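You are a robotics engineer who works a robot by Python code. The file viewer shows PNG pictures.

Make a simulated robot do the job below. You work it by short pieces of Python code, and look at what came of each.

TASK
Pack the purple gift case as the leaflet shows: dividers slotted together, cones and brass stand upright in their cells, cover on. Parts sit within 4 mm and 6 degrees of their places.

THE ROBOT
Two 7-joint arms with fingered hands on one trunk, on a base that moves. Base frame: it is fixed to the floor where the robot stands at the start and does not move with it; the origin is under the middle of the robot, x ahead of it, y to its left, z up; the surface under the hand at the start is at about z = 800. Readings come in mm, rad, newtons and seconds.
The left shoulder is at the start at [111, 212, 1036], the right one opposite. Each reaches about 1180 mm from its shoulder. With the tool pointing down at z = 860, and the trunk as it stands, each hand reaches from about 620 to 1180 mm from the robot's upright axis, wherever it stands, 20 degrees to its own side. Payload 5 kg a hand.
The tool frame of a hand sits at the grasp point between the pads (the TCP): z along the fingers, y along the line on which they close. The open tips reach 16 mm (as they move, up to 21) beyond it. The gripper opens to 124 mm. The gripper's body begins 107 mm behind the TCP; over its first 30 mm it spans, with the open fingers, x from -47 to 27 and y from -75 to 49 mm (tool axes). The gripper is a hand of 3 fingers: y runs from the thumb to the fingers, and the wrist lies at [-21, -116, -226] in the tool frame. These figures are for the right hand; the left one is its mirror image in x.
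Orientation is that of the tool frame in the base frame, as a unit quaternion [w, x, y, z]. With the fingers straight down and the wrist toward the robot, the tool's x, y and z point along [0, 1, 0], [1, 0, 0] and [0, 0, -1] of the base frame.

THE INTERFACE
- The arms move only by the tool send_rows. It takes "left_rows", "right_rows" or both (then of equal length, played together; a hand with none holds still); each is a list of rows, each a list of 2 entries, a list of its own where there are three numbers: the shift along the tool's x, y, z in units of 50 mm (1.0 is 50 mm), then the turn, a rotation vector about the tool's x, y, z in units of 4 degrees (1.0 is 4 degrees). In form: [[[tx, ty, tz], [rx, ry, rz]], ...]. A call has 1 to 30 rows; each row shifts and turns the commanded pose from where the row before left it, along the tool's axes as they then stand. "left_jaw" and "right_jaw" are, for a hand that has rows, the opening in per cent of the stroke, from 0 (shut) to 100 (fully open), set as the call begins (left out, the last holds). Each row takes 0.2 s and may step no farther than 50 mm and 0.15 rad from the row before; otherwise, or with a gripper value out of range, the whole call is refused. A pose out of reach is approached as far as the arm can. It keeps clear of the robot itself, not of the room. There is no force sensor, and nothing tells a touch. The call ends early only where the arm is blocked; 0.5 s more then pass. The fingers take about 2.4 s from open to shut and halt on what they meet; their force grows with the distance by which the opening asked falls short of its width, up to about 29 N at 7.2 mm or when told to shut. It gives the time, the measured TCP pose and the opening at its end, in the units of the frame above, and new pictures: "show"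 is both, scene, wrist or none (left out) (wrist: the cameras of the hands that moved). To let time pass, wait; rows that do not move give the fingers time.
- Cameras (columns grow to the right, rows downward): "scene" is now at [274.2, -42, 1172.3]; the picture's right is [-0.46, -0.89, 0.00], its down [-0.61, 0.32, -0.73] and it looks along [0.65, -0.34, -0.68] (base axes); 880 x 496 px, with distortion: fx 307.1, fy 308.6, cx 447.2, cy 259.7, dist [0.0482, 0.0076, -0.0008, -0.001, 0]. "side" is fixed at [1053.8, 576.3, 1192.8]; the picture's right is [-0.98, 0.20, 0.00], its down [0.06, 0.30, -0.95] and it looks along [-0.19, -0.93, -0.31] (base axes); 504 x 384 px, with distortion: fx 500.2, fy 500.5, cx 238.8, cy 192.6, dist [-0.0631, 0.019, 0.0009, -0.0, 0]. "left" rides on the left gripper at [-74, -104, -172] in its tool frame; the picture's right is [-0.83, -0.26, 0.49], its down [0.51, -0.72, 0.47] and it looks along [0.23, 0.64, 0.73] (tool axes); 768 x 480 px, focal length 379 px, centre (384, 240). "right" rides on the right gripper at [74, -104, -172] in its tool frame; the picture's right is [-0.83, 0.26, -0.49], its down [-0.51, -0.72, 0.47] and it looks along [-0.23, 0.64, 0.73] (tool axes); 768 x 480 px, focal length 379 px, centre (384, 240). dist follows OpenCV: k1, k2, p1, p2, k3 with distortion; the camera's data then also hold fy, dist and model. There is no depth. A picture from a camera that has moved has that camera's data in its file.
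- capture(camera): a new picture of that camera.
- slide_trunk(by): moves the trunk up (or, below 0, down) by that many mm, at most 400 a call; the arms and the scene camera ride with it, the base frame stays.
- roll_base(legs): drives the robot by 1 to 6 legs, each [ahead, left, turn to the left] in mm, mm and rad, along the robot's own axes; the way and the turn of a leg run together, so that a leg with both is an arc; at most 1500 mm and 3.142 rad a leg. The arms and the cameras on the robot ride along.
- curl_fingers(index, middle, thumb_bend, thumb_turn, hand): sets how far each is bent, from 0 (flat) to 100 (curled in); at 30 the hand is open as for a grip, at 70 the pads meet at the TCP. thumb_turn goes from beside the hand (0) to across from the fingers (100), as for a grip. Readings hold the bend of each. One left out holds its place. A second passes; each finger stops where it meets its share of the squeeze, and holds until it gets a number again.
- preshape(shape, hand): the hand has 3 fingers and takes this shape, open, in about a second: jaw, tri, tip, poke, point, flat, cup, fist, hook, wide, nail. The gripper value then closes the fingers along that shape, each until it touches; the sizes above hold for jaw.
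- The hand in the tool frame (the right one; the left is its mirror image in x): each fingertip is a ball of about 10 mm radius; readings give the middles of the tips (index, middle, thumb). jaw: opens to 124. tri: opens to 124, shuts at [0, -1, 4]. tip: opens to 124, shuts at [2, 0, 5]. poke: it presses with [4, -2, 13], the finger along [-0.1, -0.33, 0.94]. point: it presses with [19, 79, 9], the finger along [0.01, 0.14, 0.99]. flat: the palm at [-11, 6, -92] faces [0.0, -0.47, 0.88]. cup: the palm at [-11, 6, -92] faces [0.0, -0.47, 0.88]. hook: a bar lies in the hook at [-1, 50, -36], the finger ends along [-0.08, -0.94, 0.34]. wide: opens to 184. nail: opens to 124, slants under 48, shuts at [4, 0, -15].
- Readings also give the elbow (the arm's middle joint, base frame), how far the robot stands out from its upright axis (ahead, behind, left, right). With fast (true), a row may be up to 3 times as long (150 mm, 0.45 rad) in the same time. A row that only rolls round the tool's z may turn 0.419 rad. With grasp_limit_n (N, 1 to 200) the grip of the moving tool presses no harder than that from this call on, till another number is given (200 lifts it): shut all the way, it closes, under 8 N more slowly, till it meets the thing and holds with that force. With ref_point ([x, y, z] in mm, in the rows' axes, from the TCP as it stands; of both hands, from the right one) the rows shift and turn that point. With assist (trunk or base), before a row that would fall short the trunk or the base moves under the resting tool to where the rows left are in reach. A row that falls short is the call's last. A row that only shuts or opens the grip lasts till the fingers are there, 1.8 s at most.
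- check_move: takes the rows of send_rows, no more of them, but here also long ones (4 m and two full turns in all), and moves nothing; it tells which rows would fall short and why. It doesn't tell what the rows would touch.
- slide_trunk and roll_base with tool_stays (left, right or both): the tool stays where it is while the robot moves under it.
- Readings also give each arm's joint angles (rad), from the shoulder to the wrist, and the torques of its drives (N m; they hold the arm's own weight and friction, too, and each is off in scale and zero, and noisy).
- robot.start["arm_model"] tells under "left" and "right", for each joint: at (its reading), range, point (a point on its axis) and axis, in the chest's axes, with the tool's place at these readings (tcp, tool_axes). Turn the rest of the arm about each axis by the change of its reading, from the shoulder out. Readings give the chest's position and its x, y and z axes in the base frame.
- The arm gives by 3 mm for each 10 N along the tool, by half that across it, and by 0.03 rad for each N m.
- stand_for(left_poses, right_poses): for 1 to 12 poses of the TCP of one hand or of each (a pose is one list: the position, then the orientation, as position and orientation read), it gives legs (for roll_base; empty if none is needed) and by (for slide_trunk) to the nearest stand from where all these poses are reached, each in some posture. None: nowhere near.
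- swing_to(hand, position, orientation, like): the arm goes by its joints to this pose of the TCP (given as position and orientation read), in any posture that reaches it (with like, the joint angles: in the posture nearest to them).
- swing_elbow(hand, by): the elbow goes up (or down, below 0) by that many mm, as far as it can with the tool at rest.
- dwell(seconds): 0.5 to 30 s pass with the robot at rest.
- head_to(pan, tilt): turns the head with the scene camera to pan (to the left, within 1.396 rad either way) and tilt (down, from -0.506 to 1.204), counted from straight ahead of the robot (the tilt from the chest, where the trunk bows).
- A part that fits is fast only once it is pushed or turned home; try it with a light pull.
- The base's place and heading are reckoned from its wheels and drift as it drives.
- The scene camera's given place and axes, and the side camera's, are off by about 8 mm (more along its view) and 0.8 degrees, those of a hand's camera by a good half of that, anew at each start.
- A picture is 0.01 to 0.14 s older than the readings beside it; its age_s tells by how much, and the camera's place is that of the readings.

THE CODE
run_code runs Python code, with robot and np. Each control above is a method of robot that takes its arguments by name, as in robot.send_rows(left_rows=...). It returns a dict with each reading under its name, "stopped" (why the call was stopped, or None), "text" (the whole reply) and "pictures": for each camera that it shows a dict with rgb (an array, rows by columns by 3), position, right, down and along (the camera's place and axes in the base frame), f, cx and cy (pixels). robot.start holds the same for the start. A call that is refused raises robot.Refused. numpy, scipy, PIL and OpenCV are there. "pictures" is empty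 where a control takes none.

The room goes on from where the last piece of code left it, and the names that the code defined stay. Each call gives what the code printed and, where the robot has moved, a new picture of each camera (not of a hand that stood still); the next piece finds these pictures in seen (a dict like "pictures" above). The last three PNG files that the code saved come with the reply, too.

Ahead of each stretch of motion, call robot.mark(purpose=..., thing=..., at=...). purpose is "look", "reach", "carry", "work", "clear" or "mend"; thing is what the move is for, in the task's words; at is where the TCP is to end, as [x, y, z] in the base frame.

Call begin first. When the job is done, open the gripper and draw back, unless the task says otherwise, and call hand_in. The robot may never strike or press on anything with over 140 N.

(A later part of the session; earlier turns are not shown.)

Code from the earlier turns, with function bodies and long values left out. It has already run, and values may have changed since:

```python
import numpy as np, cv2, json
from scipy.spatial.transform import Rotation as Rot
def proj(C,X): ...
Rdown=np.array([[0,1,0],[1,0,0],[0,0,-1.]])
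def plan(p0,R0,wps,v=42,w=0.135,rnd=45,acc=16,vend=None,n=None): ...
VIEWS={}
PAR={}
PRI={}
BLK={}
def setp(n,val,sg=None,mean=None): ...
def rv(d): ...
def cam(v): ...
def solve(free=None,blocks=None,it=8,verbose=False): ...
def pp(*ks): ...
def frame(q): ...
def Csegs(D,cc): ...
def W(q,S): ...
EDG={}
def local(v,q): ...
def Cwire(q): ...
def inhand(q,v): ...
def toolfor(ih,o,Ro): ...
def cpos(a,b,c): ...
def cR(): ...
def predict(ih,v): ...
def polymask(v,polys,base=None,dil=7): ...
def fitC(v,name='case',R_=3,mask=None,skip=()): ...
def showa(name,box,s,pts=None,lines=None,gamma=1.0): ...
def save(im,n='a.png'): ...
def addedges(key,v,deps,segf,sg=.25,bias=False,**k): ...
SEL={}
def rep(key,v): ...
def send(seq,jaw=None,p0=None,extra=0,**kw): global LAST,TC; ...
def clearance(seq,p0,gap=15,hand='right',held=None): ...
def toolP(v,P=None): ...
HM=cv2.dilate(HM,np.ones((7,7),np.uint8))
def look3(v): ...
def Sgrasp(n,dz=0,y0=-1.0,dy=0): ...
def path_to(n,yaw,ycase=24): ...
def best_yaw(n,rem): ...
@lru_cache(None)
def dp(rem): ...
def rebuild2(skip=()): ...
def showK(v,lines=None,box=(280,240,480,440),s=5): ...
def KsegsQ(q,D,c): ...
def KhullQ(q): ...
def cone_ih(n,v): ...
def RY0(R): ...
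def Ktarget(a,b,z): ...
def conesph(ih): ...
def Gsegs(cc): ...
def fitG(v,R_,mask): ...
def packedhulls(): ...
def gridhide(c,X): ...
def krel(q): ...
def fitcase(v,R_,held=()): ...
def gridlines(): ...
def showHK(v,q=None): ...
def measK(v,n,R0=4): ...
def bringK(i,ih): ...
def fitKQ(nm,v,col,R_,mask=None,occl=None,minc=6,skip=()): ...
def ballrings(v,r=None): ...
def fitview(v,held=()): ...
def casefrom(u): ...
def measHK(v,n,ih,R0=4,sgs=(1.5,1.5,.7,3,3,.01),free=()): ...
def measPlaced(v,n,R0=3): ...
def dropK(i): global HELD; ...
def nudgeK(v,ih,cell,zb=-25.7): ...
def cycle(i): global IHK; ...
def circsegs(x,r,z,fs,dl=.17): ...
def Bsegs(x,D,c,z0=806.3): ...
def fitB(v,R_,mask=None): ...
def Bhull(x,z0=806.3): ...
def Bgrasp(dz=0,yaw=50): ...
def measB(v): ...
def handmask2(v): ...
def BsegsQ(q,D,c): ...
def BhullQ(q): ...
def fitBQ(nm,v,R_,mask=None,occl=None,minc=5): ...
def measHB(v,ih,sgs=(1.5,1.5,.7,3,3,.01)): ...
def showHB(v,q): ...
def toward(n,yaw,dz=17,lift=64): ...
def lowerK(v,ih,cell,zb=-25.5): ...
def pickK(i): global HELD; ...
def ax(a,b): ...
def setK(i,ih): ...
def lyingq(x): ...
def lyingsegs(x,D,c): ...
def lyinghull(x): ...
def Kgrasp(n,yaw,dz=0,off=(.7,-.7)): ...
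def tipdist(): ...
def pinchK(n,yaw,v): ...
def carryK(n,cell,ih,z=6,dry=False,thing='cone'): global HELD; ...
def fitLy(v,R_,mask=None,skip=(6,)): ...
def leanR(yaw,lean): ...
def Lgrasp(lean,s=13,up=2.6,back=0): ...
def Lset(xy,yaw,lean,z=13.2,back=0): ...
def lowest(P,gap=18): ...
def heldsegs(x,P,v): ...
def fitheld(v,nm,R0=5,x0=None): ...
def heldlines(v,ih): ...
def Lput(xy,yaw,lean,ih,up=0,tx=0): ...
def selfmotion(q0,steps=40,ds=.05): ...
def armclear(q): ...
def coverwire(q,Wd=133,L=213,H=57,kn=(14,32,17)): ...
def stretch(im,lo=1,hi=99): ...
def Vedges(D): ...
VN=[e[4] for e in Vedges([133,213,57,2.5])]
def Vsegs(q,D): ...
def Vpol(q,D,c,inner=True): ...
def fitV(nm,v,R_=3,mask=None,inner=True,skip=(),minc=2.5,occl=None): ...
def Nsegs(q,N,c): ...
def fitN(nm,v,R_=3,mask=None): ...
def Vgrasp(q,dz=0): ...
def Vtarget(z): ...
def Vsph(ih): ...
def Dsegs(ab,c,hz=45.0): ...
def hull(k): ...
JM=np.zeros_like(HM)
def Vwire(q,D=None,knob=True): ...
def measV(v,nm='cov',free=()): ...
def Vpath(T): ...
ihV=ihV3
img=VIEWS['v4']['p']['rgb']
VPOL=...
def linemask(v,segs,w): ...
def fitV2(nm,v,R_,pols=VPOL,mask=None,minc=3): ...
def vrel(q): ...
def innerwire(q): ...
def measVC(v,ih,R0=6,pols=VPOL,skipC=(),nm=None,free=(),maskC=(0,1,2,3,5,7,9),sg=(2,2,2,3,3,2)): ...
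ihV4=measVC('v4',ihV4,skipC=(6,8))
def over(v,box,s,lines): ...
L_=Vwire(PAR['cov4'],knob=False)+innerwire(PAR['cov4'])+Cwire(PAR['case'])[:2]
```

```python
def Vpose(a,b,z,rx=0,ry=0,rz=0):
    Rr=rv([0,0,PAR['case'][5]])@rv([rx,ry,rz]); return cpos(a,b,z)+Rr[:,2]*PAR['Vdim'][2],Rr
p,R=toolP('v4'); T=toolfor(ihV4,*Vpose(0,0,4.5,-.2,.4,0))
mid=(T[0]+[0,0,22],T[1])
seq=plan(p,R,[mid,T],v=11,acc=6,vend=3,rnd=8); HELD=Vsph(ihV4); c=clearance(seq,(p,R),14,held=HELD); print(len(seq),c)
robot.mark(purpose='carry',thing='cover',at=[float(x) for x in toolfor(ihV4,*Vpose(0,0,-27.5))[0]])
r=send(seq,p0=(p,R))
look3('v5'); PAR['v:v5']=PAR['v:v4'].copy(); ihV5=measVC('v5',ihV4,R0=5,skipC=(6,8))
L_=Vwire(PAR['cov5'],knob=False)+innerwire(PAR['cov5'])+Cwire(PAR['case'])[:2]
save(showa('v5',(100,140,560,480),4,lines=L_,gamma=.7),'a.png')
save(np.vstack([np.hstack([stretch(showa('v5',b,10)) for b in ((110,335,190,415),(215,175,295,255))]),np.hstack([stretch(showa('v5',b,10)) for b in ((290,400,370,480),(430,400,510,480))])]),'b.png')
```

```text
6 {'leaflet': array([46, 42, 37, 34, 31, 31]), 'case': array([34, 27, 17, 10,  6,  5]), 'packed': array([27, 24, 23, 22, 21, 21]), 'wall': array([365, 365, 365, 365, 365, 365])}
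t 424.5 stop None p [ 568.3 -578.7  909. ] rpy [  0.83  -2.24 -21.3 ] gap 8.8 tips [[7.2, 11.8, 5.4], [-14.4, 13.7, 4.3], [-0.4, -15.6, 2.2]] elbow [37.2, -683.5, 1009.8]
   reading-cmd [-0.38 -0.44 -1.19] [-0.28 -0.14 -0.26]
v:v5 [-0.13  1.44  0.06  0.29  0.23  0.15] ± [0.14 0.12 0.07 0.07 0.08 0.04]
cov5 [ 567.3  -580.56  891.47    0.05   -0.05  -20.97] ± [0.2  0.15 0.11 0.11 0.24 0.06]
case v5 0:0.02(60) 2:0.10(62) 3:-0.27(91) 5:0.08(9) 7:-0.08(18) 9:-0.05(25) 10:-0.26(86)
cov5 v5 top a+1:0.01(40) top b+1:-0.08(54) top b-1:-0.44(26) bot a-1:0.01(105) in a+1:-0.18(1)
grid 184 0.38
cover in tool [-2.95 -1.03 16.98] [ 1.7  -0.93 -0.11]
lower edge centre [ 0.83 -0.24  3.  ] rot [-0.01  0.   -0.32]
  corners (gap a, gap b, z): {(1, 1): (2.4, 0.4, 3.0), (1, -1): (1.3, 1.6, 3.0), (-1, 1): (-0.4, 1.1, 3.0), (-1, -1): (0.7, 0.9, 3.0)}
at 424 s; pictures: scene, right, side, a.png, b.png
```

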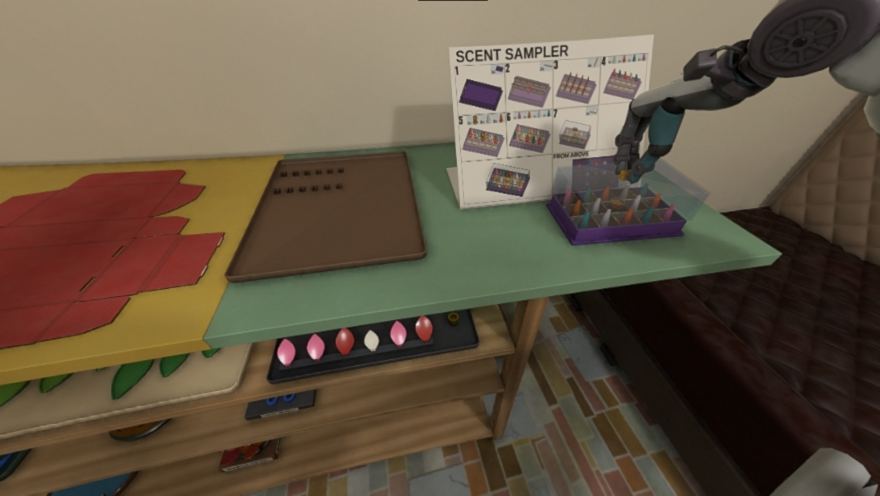

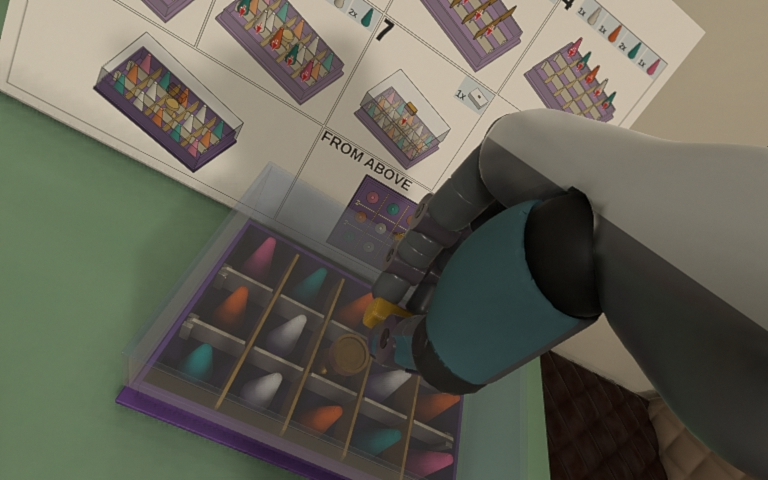

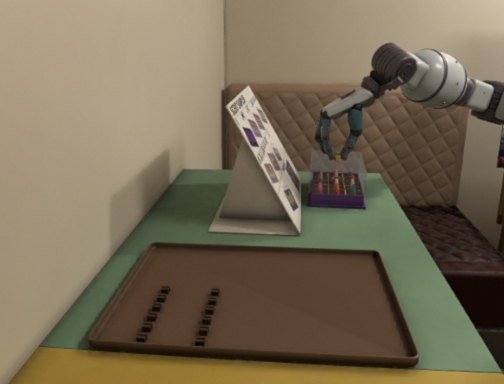

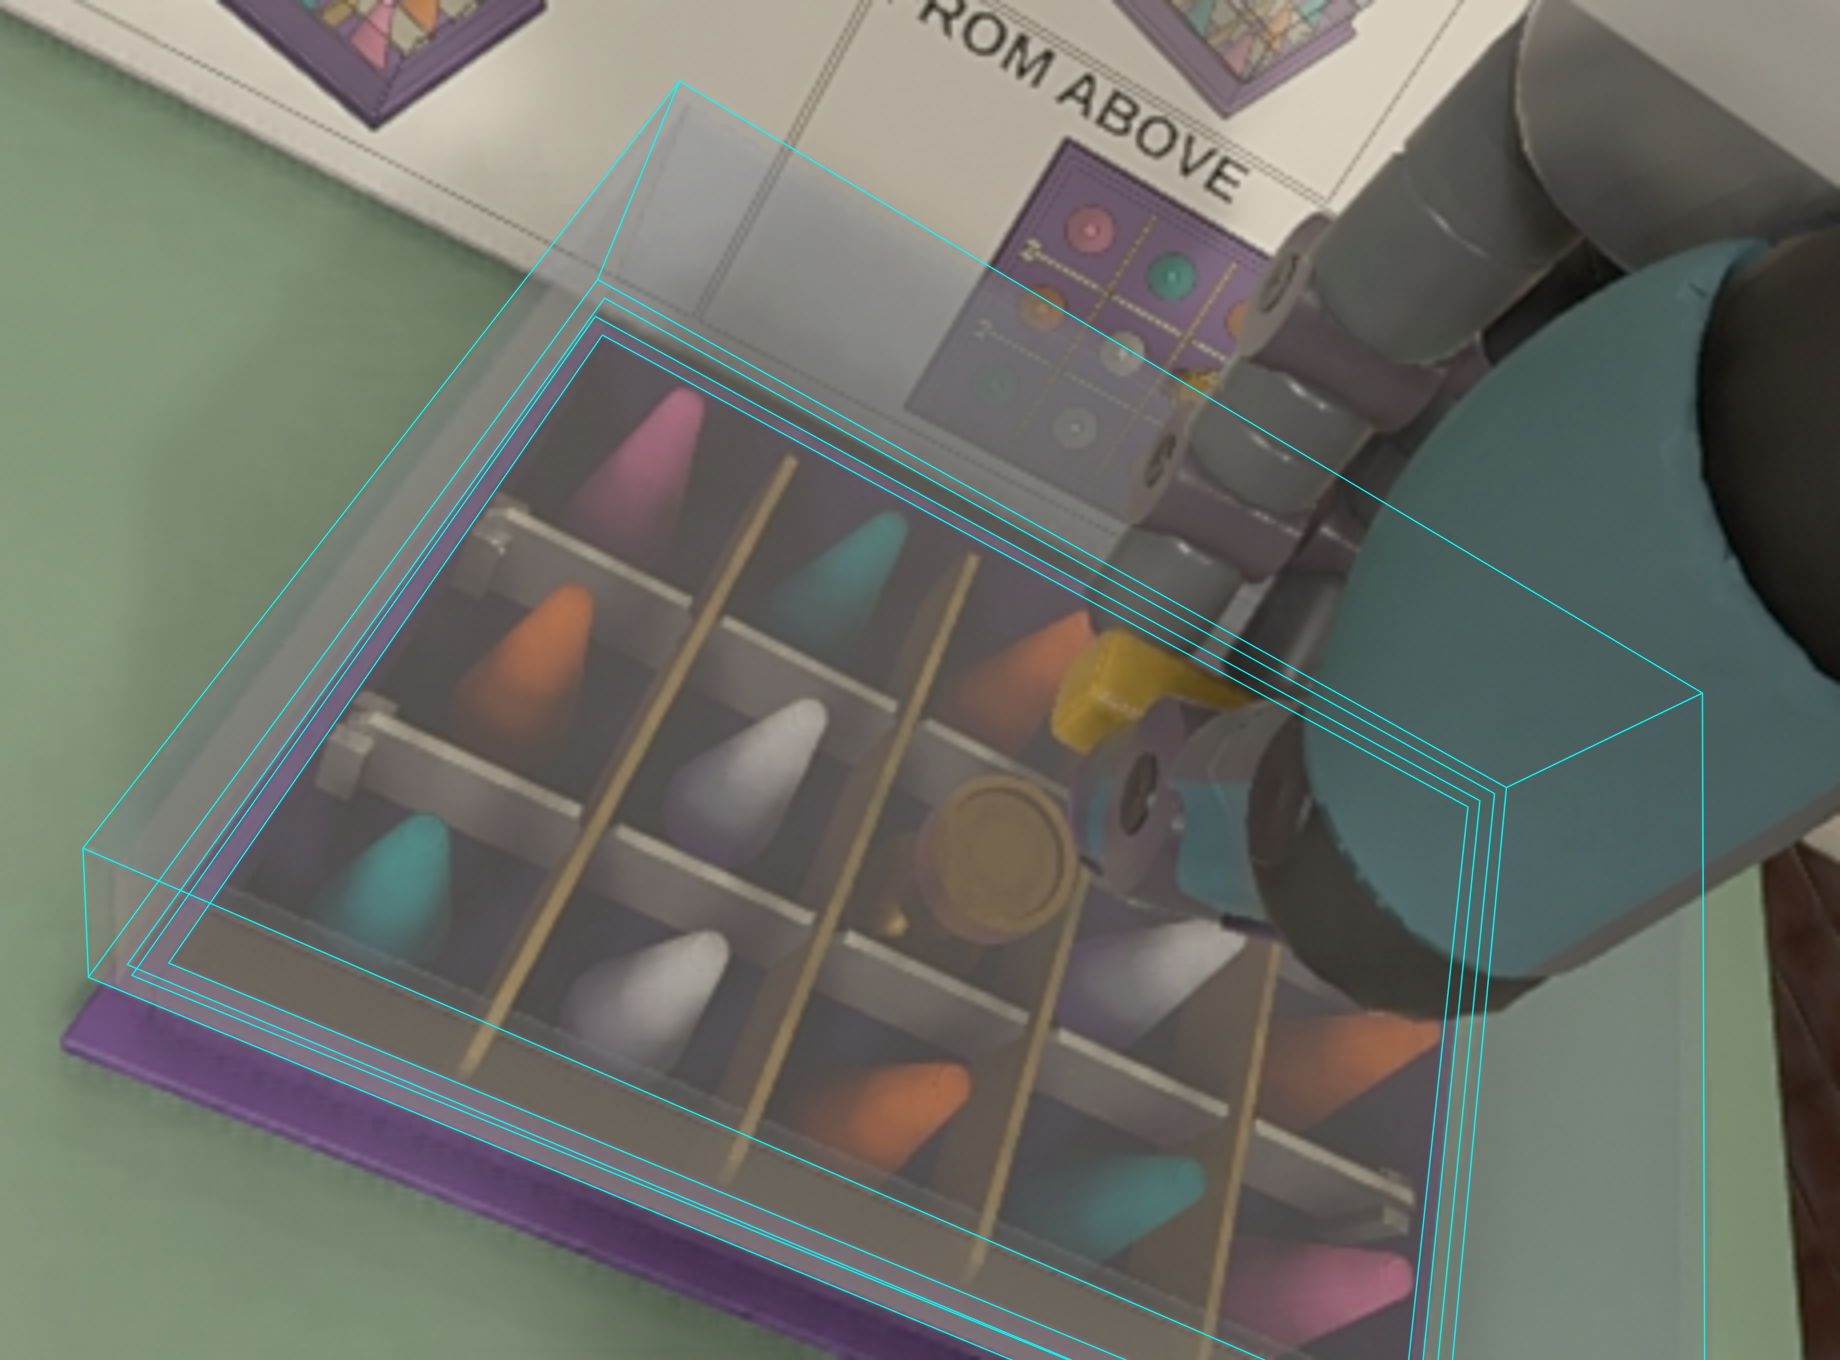

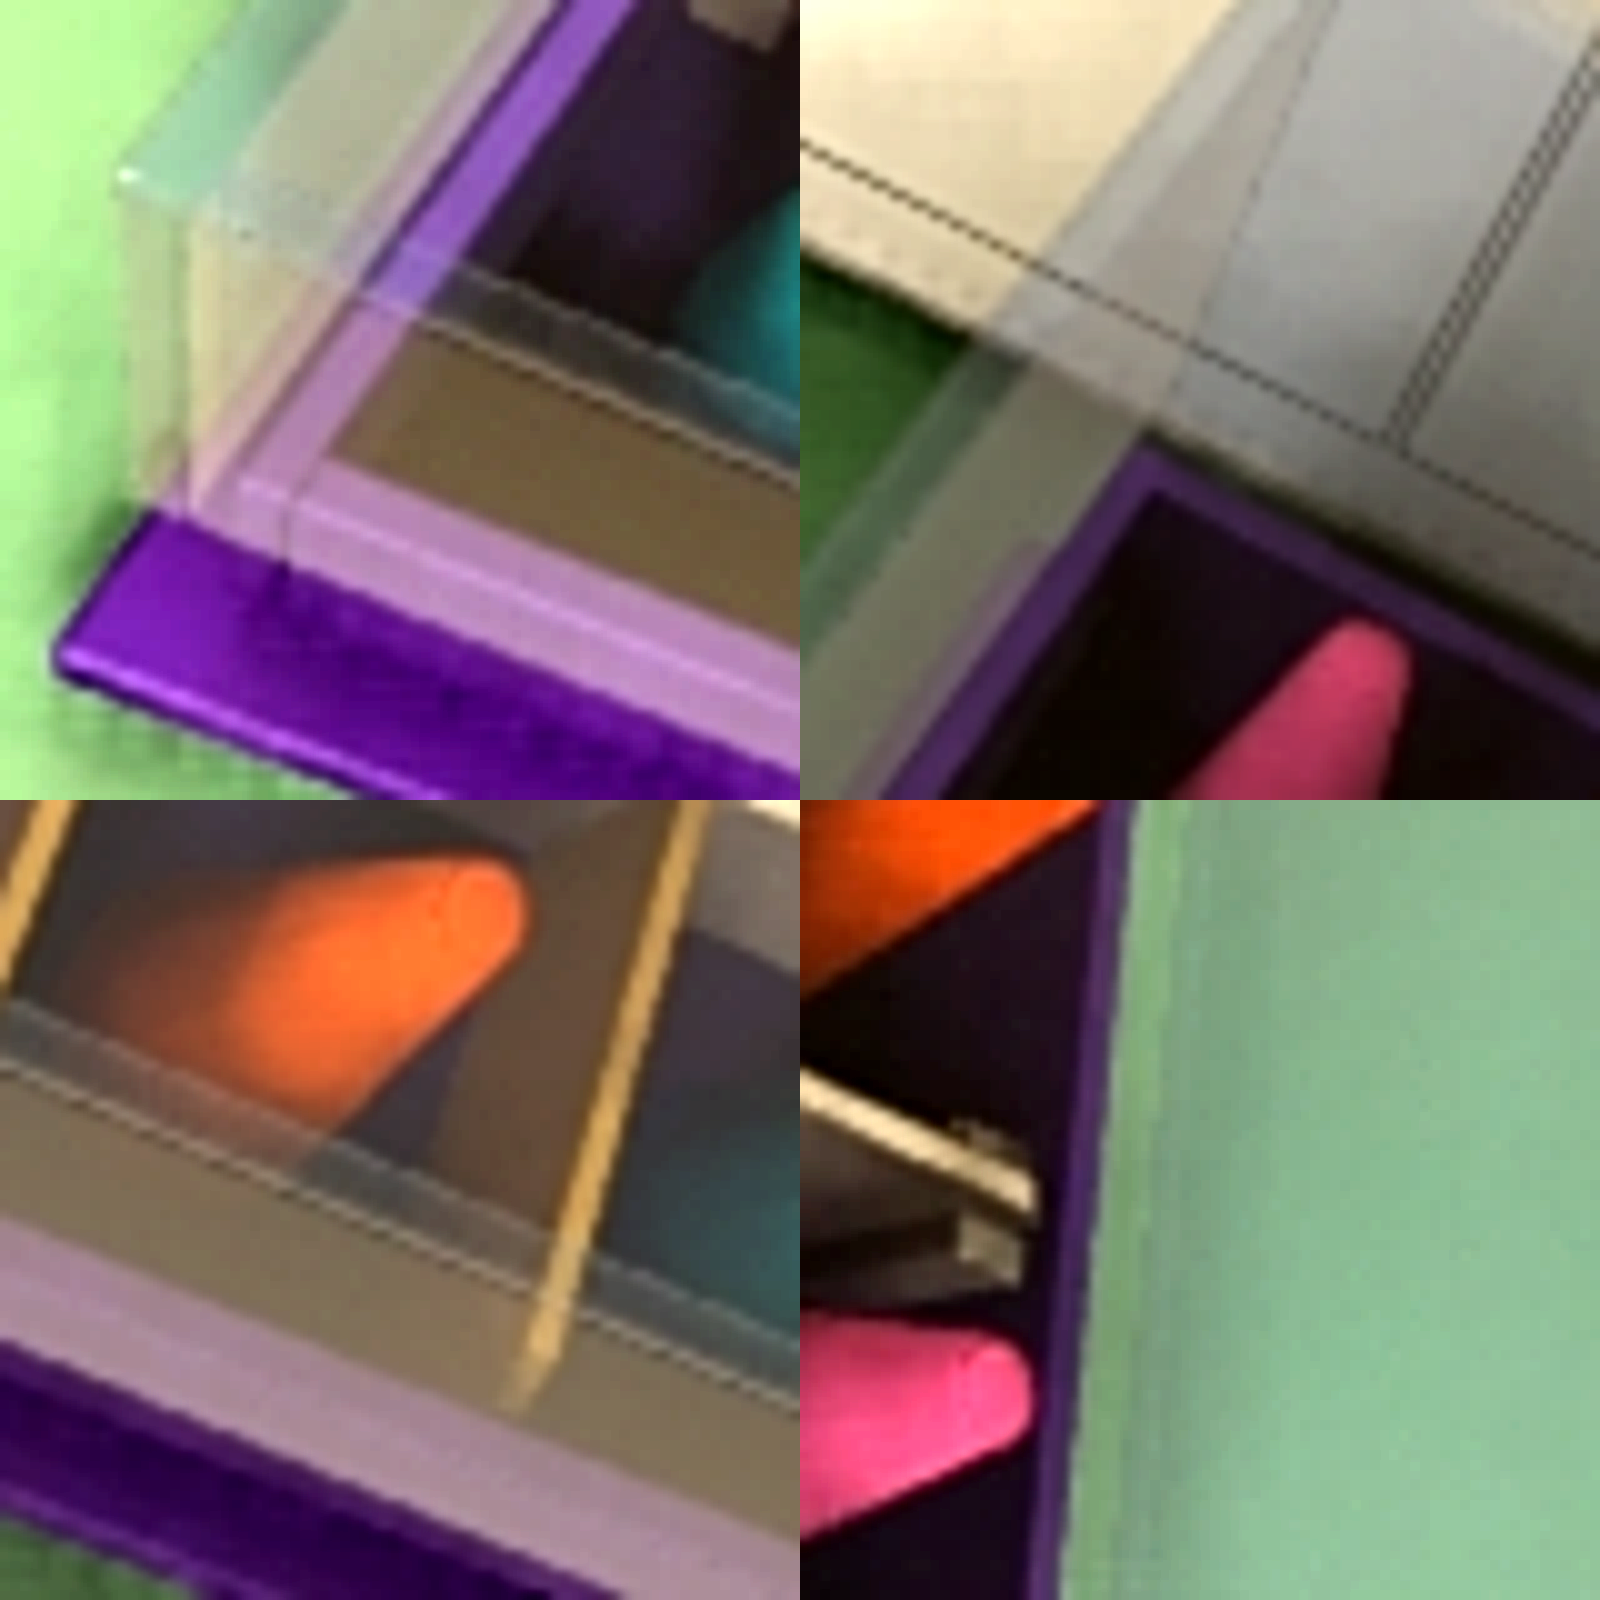

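```python
import matplotlib; matplotlib.use('Agg'); import matplotlib.pyplot as plt
def profiles(v,q,fn='a.png'):
    C=cam(v); img=VIEWS[v]['p']['rgb'].astype(np.float32); o,R=frame(PAR['case']); D=PAR['Cdim']; SV=Vsegs(q,PAR['Vdim'])
    fig,ax=plt.subplots(2,3,figsize=(18,9))
    for A_,(nm,axis,sg,rng) in zip(ax.ravel(),[('front left',0,-1,(60,95)),('front mid',0,-1,(-15,15)),('left front',1,1,(-45,-25)),('left back',1,1,(5,30)),('back left',0,1,(45,95)),('right',1,-1,(-30,5))]):
        ts=np.arange(-6,10,.1); half=D[axis]/2; ss=np.linspace(*rng,40); L=np.zeros((len(ts),len(ss),3)); L[...,axis]=sg*(half+ts[:,None]); L[...,1-axis]=ss[None]
        u=proj(C,(o+L.reshape(-1,3)@R.T)).reshape(len(ts),len(ss),2).astype(np.float32)-.5
        I=cv2.remap(img,u[...,0],u[...,1],cv2.INTER_CUBIC).mean(1)
        for k,c_ in enumerate('rgb'): A_.plot(ts,I[:,k],c_)
        for e,st in (('in','-'),('bot','--')):
            s_=SV[VN.index(f"{e} {'ab'[axis]}{sg:+d}")]; Y=[]
            for X in s_[:2]:
                d=X-C['c']; X2=C['c']+d*((o-C['c'])@R[:,2])/(d@R[:,2]); Y.append(R.T@(X2-o))
            Y=np.array(Y); t=np.interp(np.mean(rng),Y[:,1-axis],Y[:,axis])*sg-half; A_.axvline(t,color='c',ls=st)
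        A_.axvline(0,color='k'); A_.axvline(-D[2],color='k',ls=':'); A_.set_title(nm); A_.set_xticks(range(-6,11)); A_.grid(alpha=.3)
    plt.tight_layout(); plt.savefig(fn,dpi=90); plt.close()
profiles('v5',PAR['cov5'])
```

```text
Traceback (most recent call last):
  File "code210", line 1, in <module>
    import matplotlib; matplotlib.use('Agg'); import matplotlib.pyplot as plt
    ^^^^^^^^^^^^^^^^^
ModuleNotFoundError: No module named 'matplotlib'
at 424 s; pictures: none, as the robot has not moved
```

```python
def profiles(v,q,fn='a.png'):
    C=cam(v); img=VIEWS[v]['p']['rgb'].astype(np.float32); o,R=frame(PAR['case']); D=PAR['Cdim']; SV=Vsegs(q,PAR['Vdim']); out=[]
    for nm,axis,sg,rng in [('front left',0,-1,(65,95)),('front mid',0,-1,(-15,15)),('left front',1,1,(-45,-25)),('left back',1,1,(5,30)),('back left',0,1,(45,95)),('right',1,-1,(-30,5))]:
        ts=np.arange(-6,10,.1); half=D[axis]/2; ss=np.linspace(*rng,40); L=np.zeros((len(ts),len(ss),3)); L[...,axis]=sg*(half+ts[:,None]); L[...,1-axis]=ss[None]
        u=proj(C,(o+L.reshape(-1,3)@R.T)).reshape(len(ts),len(ss),2).astype(np.float32)-.5
        I=cv2.remap(img,u[...,0],u[...,1],cv2.INTER_CUBIC).mean(1); im=np.full((420,600,3),255,np.uint8); X_=lambda t:int((t+6)/16*600); lo,hi=I.min(),I.max()
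        for t in range(-6,11): cv2.line(im,(X_(t),0),(X_(t),420),(225,225,225),1); cv2.putText(im,str(t),(X_(t)+2,415),0,.4,(0,0,0),1)
        for k in range(3): cv2.polylines(im,[np.int32(np.c_[[X_(t) for t in ts],390-(I[:,k]-lo)/(hi-lo)*360])],False,tuple(int(x) for x in np.eye(3)[k]*220),2,cv2.LINE_AA)
        for e,col in (('in',(0,200,200)),('bot',(200,0,200))):
            s_=SV[VN.index(f"{e} {'ab'[axis]}{sg:+d}")]; Y=[]
            for X in s_[:2]:
                d=X-C['c']; X2=C['c']+d*((o-C['c'])@R[:,2])/(d@R[:,2]); Y.append(R.T@(X2-o))
            Y=np.array(Y); t=np.interp(np.mean(rng),Y[:,1-axis],Y[:,axis])*sg-half; cv2.line(im,(X_(t),0),(X_(t),400),col,1)
        for t in (0,-D[2]): cv2.line(im,(X_(t),0),(X_(t),400),(0,0,0),1)
        cv2.putText(im,nm,(5,18),0,.6,(0,0,0),1); cv2.rectangle(im,(0,0),(599,419),(0,0,0),1); out.append(im)
    save(np.vstack([np.hstack(out[:3]),np.hstack(out[3:])]),fn)
profiles('v5',PAR['cov5'])
```

```text
at 424 s; pictures: a.png
```

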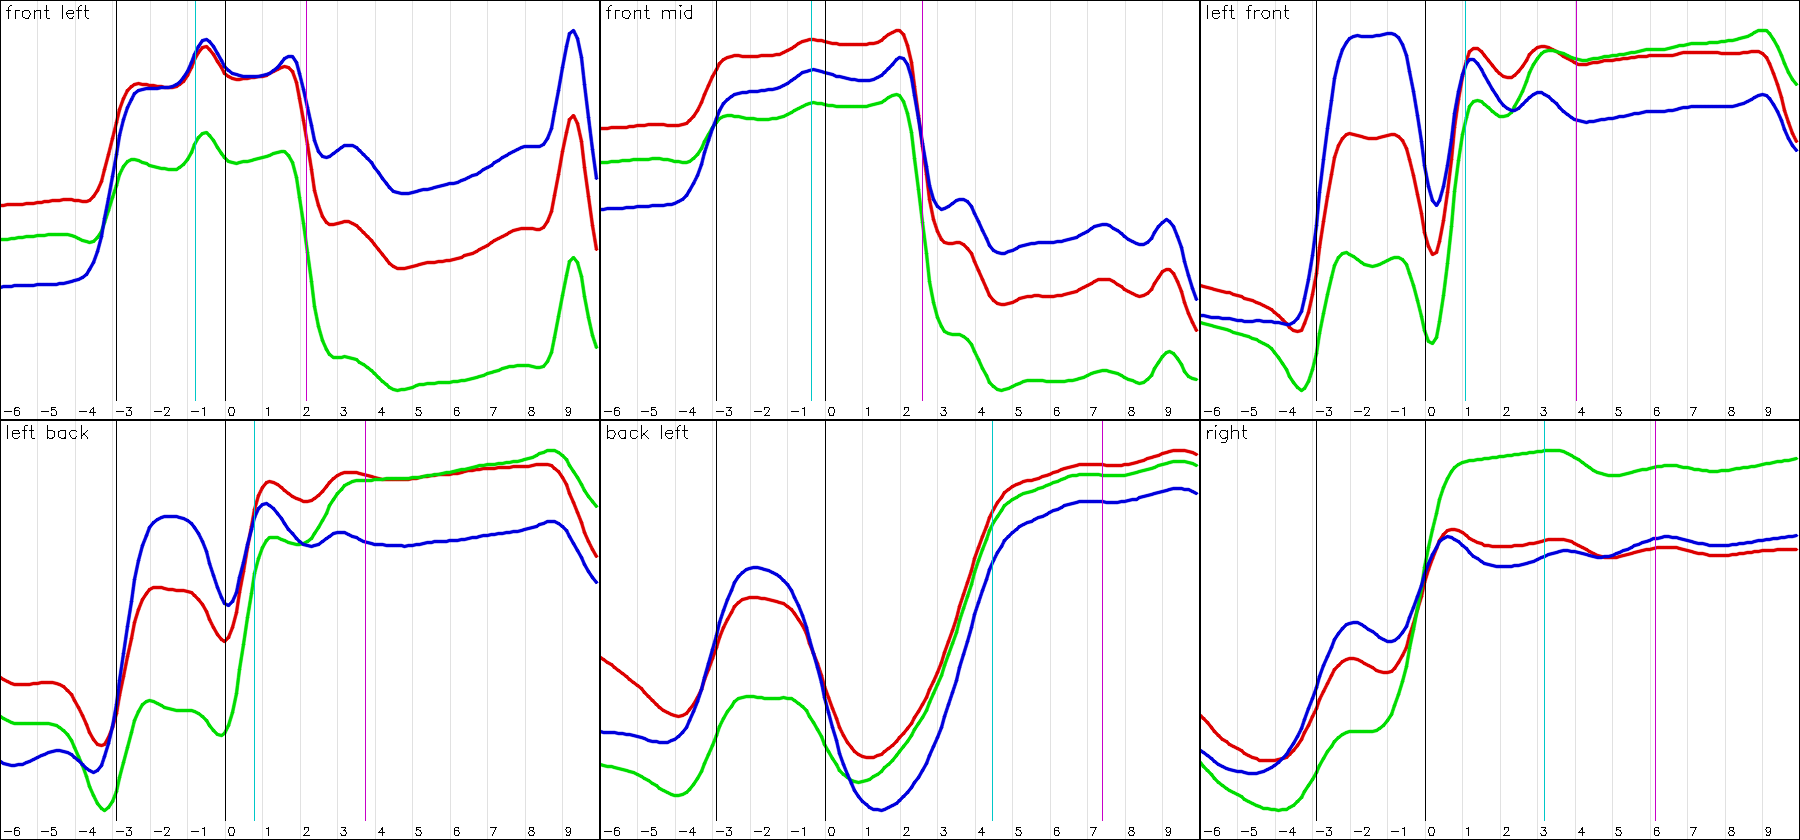

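```python
def Vmove(v,nm,d,rot=(0,0,0),fr=(1,)):
    """shift the cover by d (case axes) and turn it about the middle of its lower edge"""
    p,R=toolP(v); o,Ro=frame(PAR[nm]); b=o-Ro[:,2]*PAR['Vdim'][2]; seq=[]
    for f in fr:
        G_=rv(cR()@np.array(rot,float)*f); seq.append((b+cR()@np.array(d,float)*f+G_@(p-b),G_@R))
    return send(seq,p0=(p,R))
r=Vmove('v5','cov5',(-.85,.5,-.6),(0,0,.32))
look3('v6'); PAR['v:v6']=PAR['v:v5'].copy(); ihV6=measVC('v6',ihV5,R0=4,skipC=(6,8),sg=(.3,.3,.3,.2,.2,.2)); profiles('v6',PAR['cov6'])
```

```text
t 425.0 stop None p [ 567.7 -578.1  908.4] rpy [  1.46  -2.12 -20.8 ] gap 8.8 tips [[7.2, 11.8, 5.4], [-14.4, 13.7, 4.3], [-0.4, -15.6, 2.2]] elbow [32.4, -684.8, 1012.0]
   reading-cmd [-0.35 -0.62 -1.18] [ 0.35 -0.25 -0.06]
v:v6 [0.06 0.78 0.07 0.22 0.15 0.12] ± [0.13 0.12 0.08 0.07 0.08 0.04]
cov6 [ 566.31 -579.73  890.96    0.73   -0.14  -20.5 ] ± [0.13 0.1  0.1  0.07 0.13 0.05]
case v6 0:0.04(5) 2:0.00(61) 3:-0.37(90) 5:0.22(7) 9:-0.05(24) 10:-0.19(88)
cov6 v6 top a+1:0.06(42) top b+1:0.10(62) top b-1:-0.24(33) bot a-1:0.00(104) up -1+1:-0.45(1) in b+1:0.40(7)
grid 178 0.46
cover in tool [-2.99 -1.04 17.12] [ 1.8  -0.81 -0.05]
lower edge centre [-0.3   0.86  2.49] rot [ 0.68 -0.08  0.15]
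  corners (gap a, gap b, z): {(1, 1): (0.4, 2.0, 3.8), (1, -1): (1.0, -0.0, 1.3), (-1, 1): (1.6, 1.7, 3.6), (-1, -1): (1.0, 0.3, 1.2)}
at 425 s; pictures: scene, side, a.png
```

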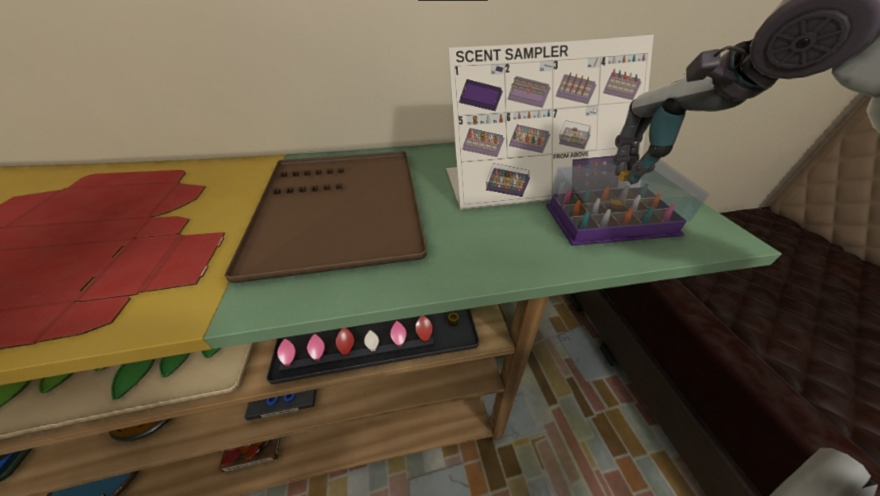

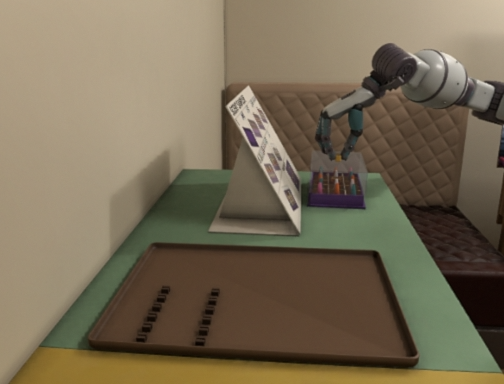

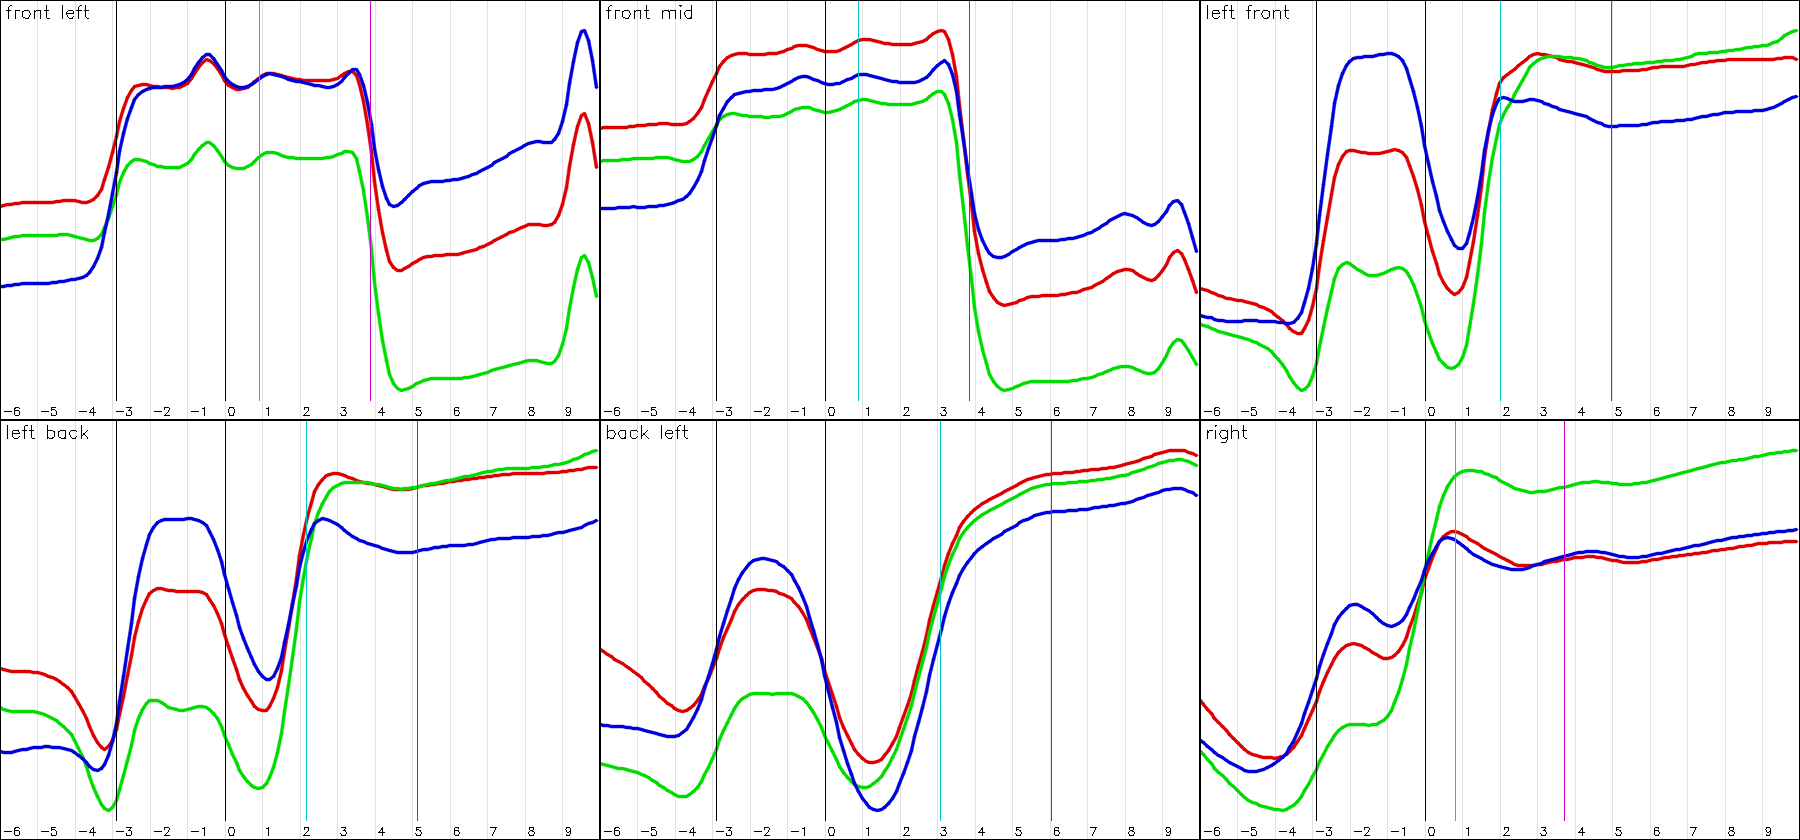

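```python
r=Vmove('v6','cov6',(.2,-.15,-7.0),(0,0,0),fr=(.25,.5,.75,1))
look3('v7'); PAR['v:v7']=PAR['v:v6'].copy(); ihV7=measVC('v7',ihV6,R0=4,skipC=(0,1,6,7,8),maskC=(2,3,5,9),pols={k:VPOL[k] for k in ('top b+1','top a+1','top b-1','bot a-1','up -1+1')},sg=(1,1,1,1,1,1)); profiles('v7',PAR['cov7'])
save(np.vstack([np.hstack([stretch(showa('v7',b,10)) for b in ((110,335,190,415),(215,175,295,255))]),np.hstack([stretch(showa('v7',b,10)) for b in ((290,400,370,480),(430,400,510,480))])]),'b.png')
```

```text
t 426.2 stop None p [ 567.6 -578.4  901.2] rpy [  1.46  -2.12 -20.8 ] gap 8.8 tips [[7.2, 11.8, 5.4], [-14.4, 13.7, 4.3], [-0.4, -15.6, 2.2]] elbow [30.8, -685.2, 1012.9]
   reading-cmd [-0.58 -0.65 -1.38] [ 0.35 -0.25 -0.06]
v:v7 [ 0.19 -0.34 -0.62  0.15  0.58  0.13] ± [0.22 0.18 0.2  0.12 0.15 0.05]
cov7 [ 567.33 -579.79  883.64    0.55    0.36  -20.52] ± [0.24 0.17 0.21 0.15 0.27 0.07]
case v7 3:-0.15(92) 5:0.30(6) 10:-0.20(90)
cov7 v7 top a+1:0.04(47) top b+1:-0.05(59) top b-1:-0.31(33) bot a-1:-0.00(105)
grid 182 0.4
cover in tool [-2.99 -0.86 17.1 ] [ 1.93 -0.84 -0.07]
lower edge centre [ 0.18  0.99 -4.83] rot [0.5  0.41 0.13]
  corners (gap a, gap b, z): {(1, 1): (1.0, 2.1, -4.4), (1, -1): (1.4, -0.1, -6.2), (-1, 1): (1.0, 1.8, -3.5), (-1, -1): (0.6, 0.2, -5.3)}
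at 426 s; pictures: scene, right, side, a.png, b.png
```

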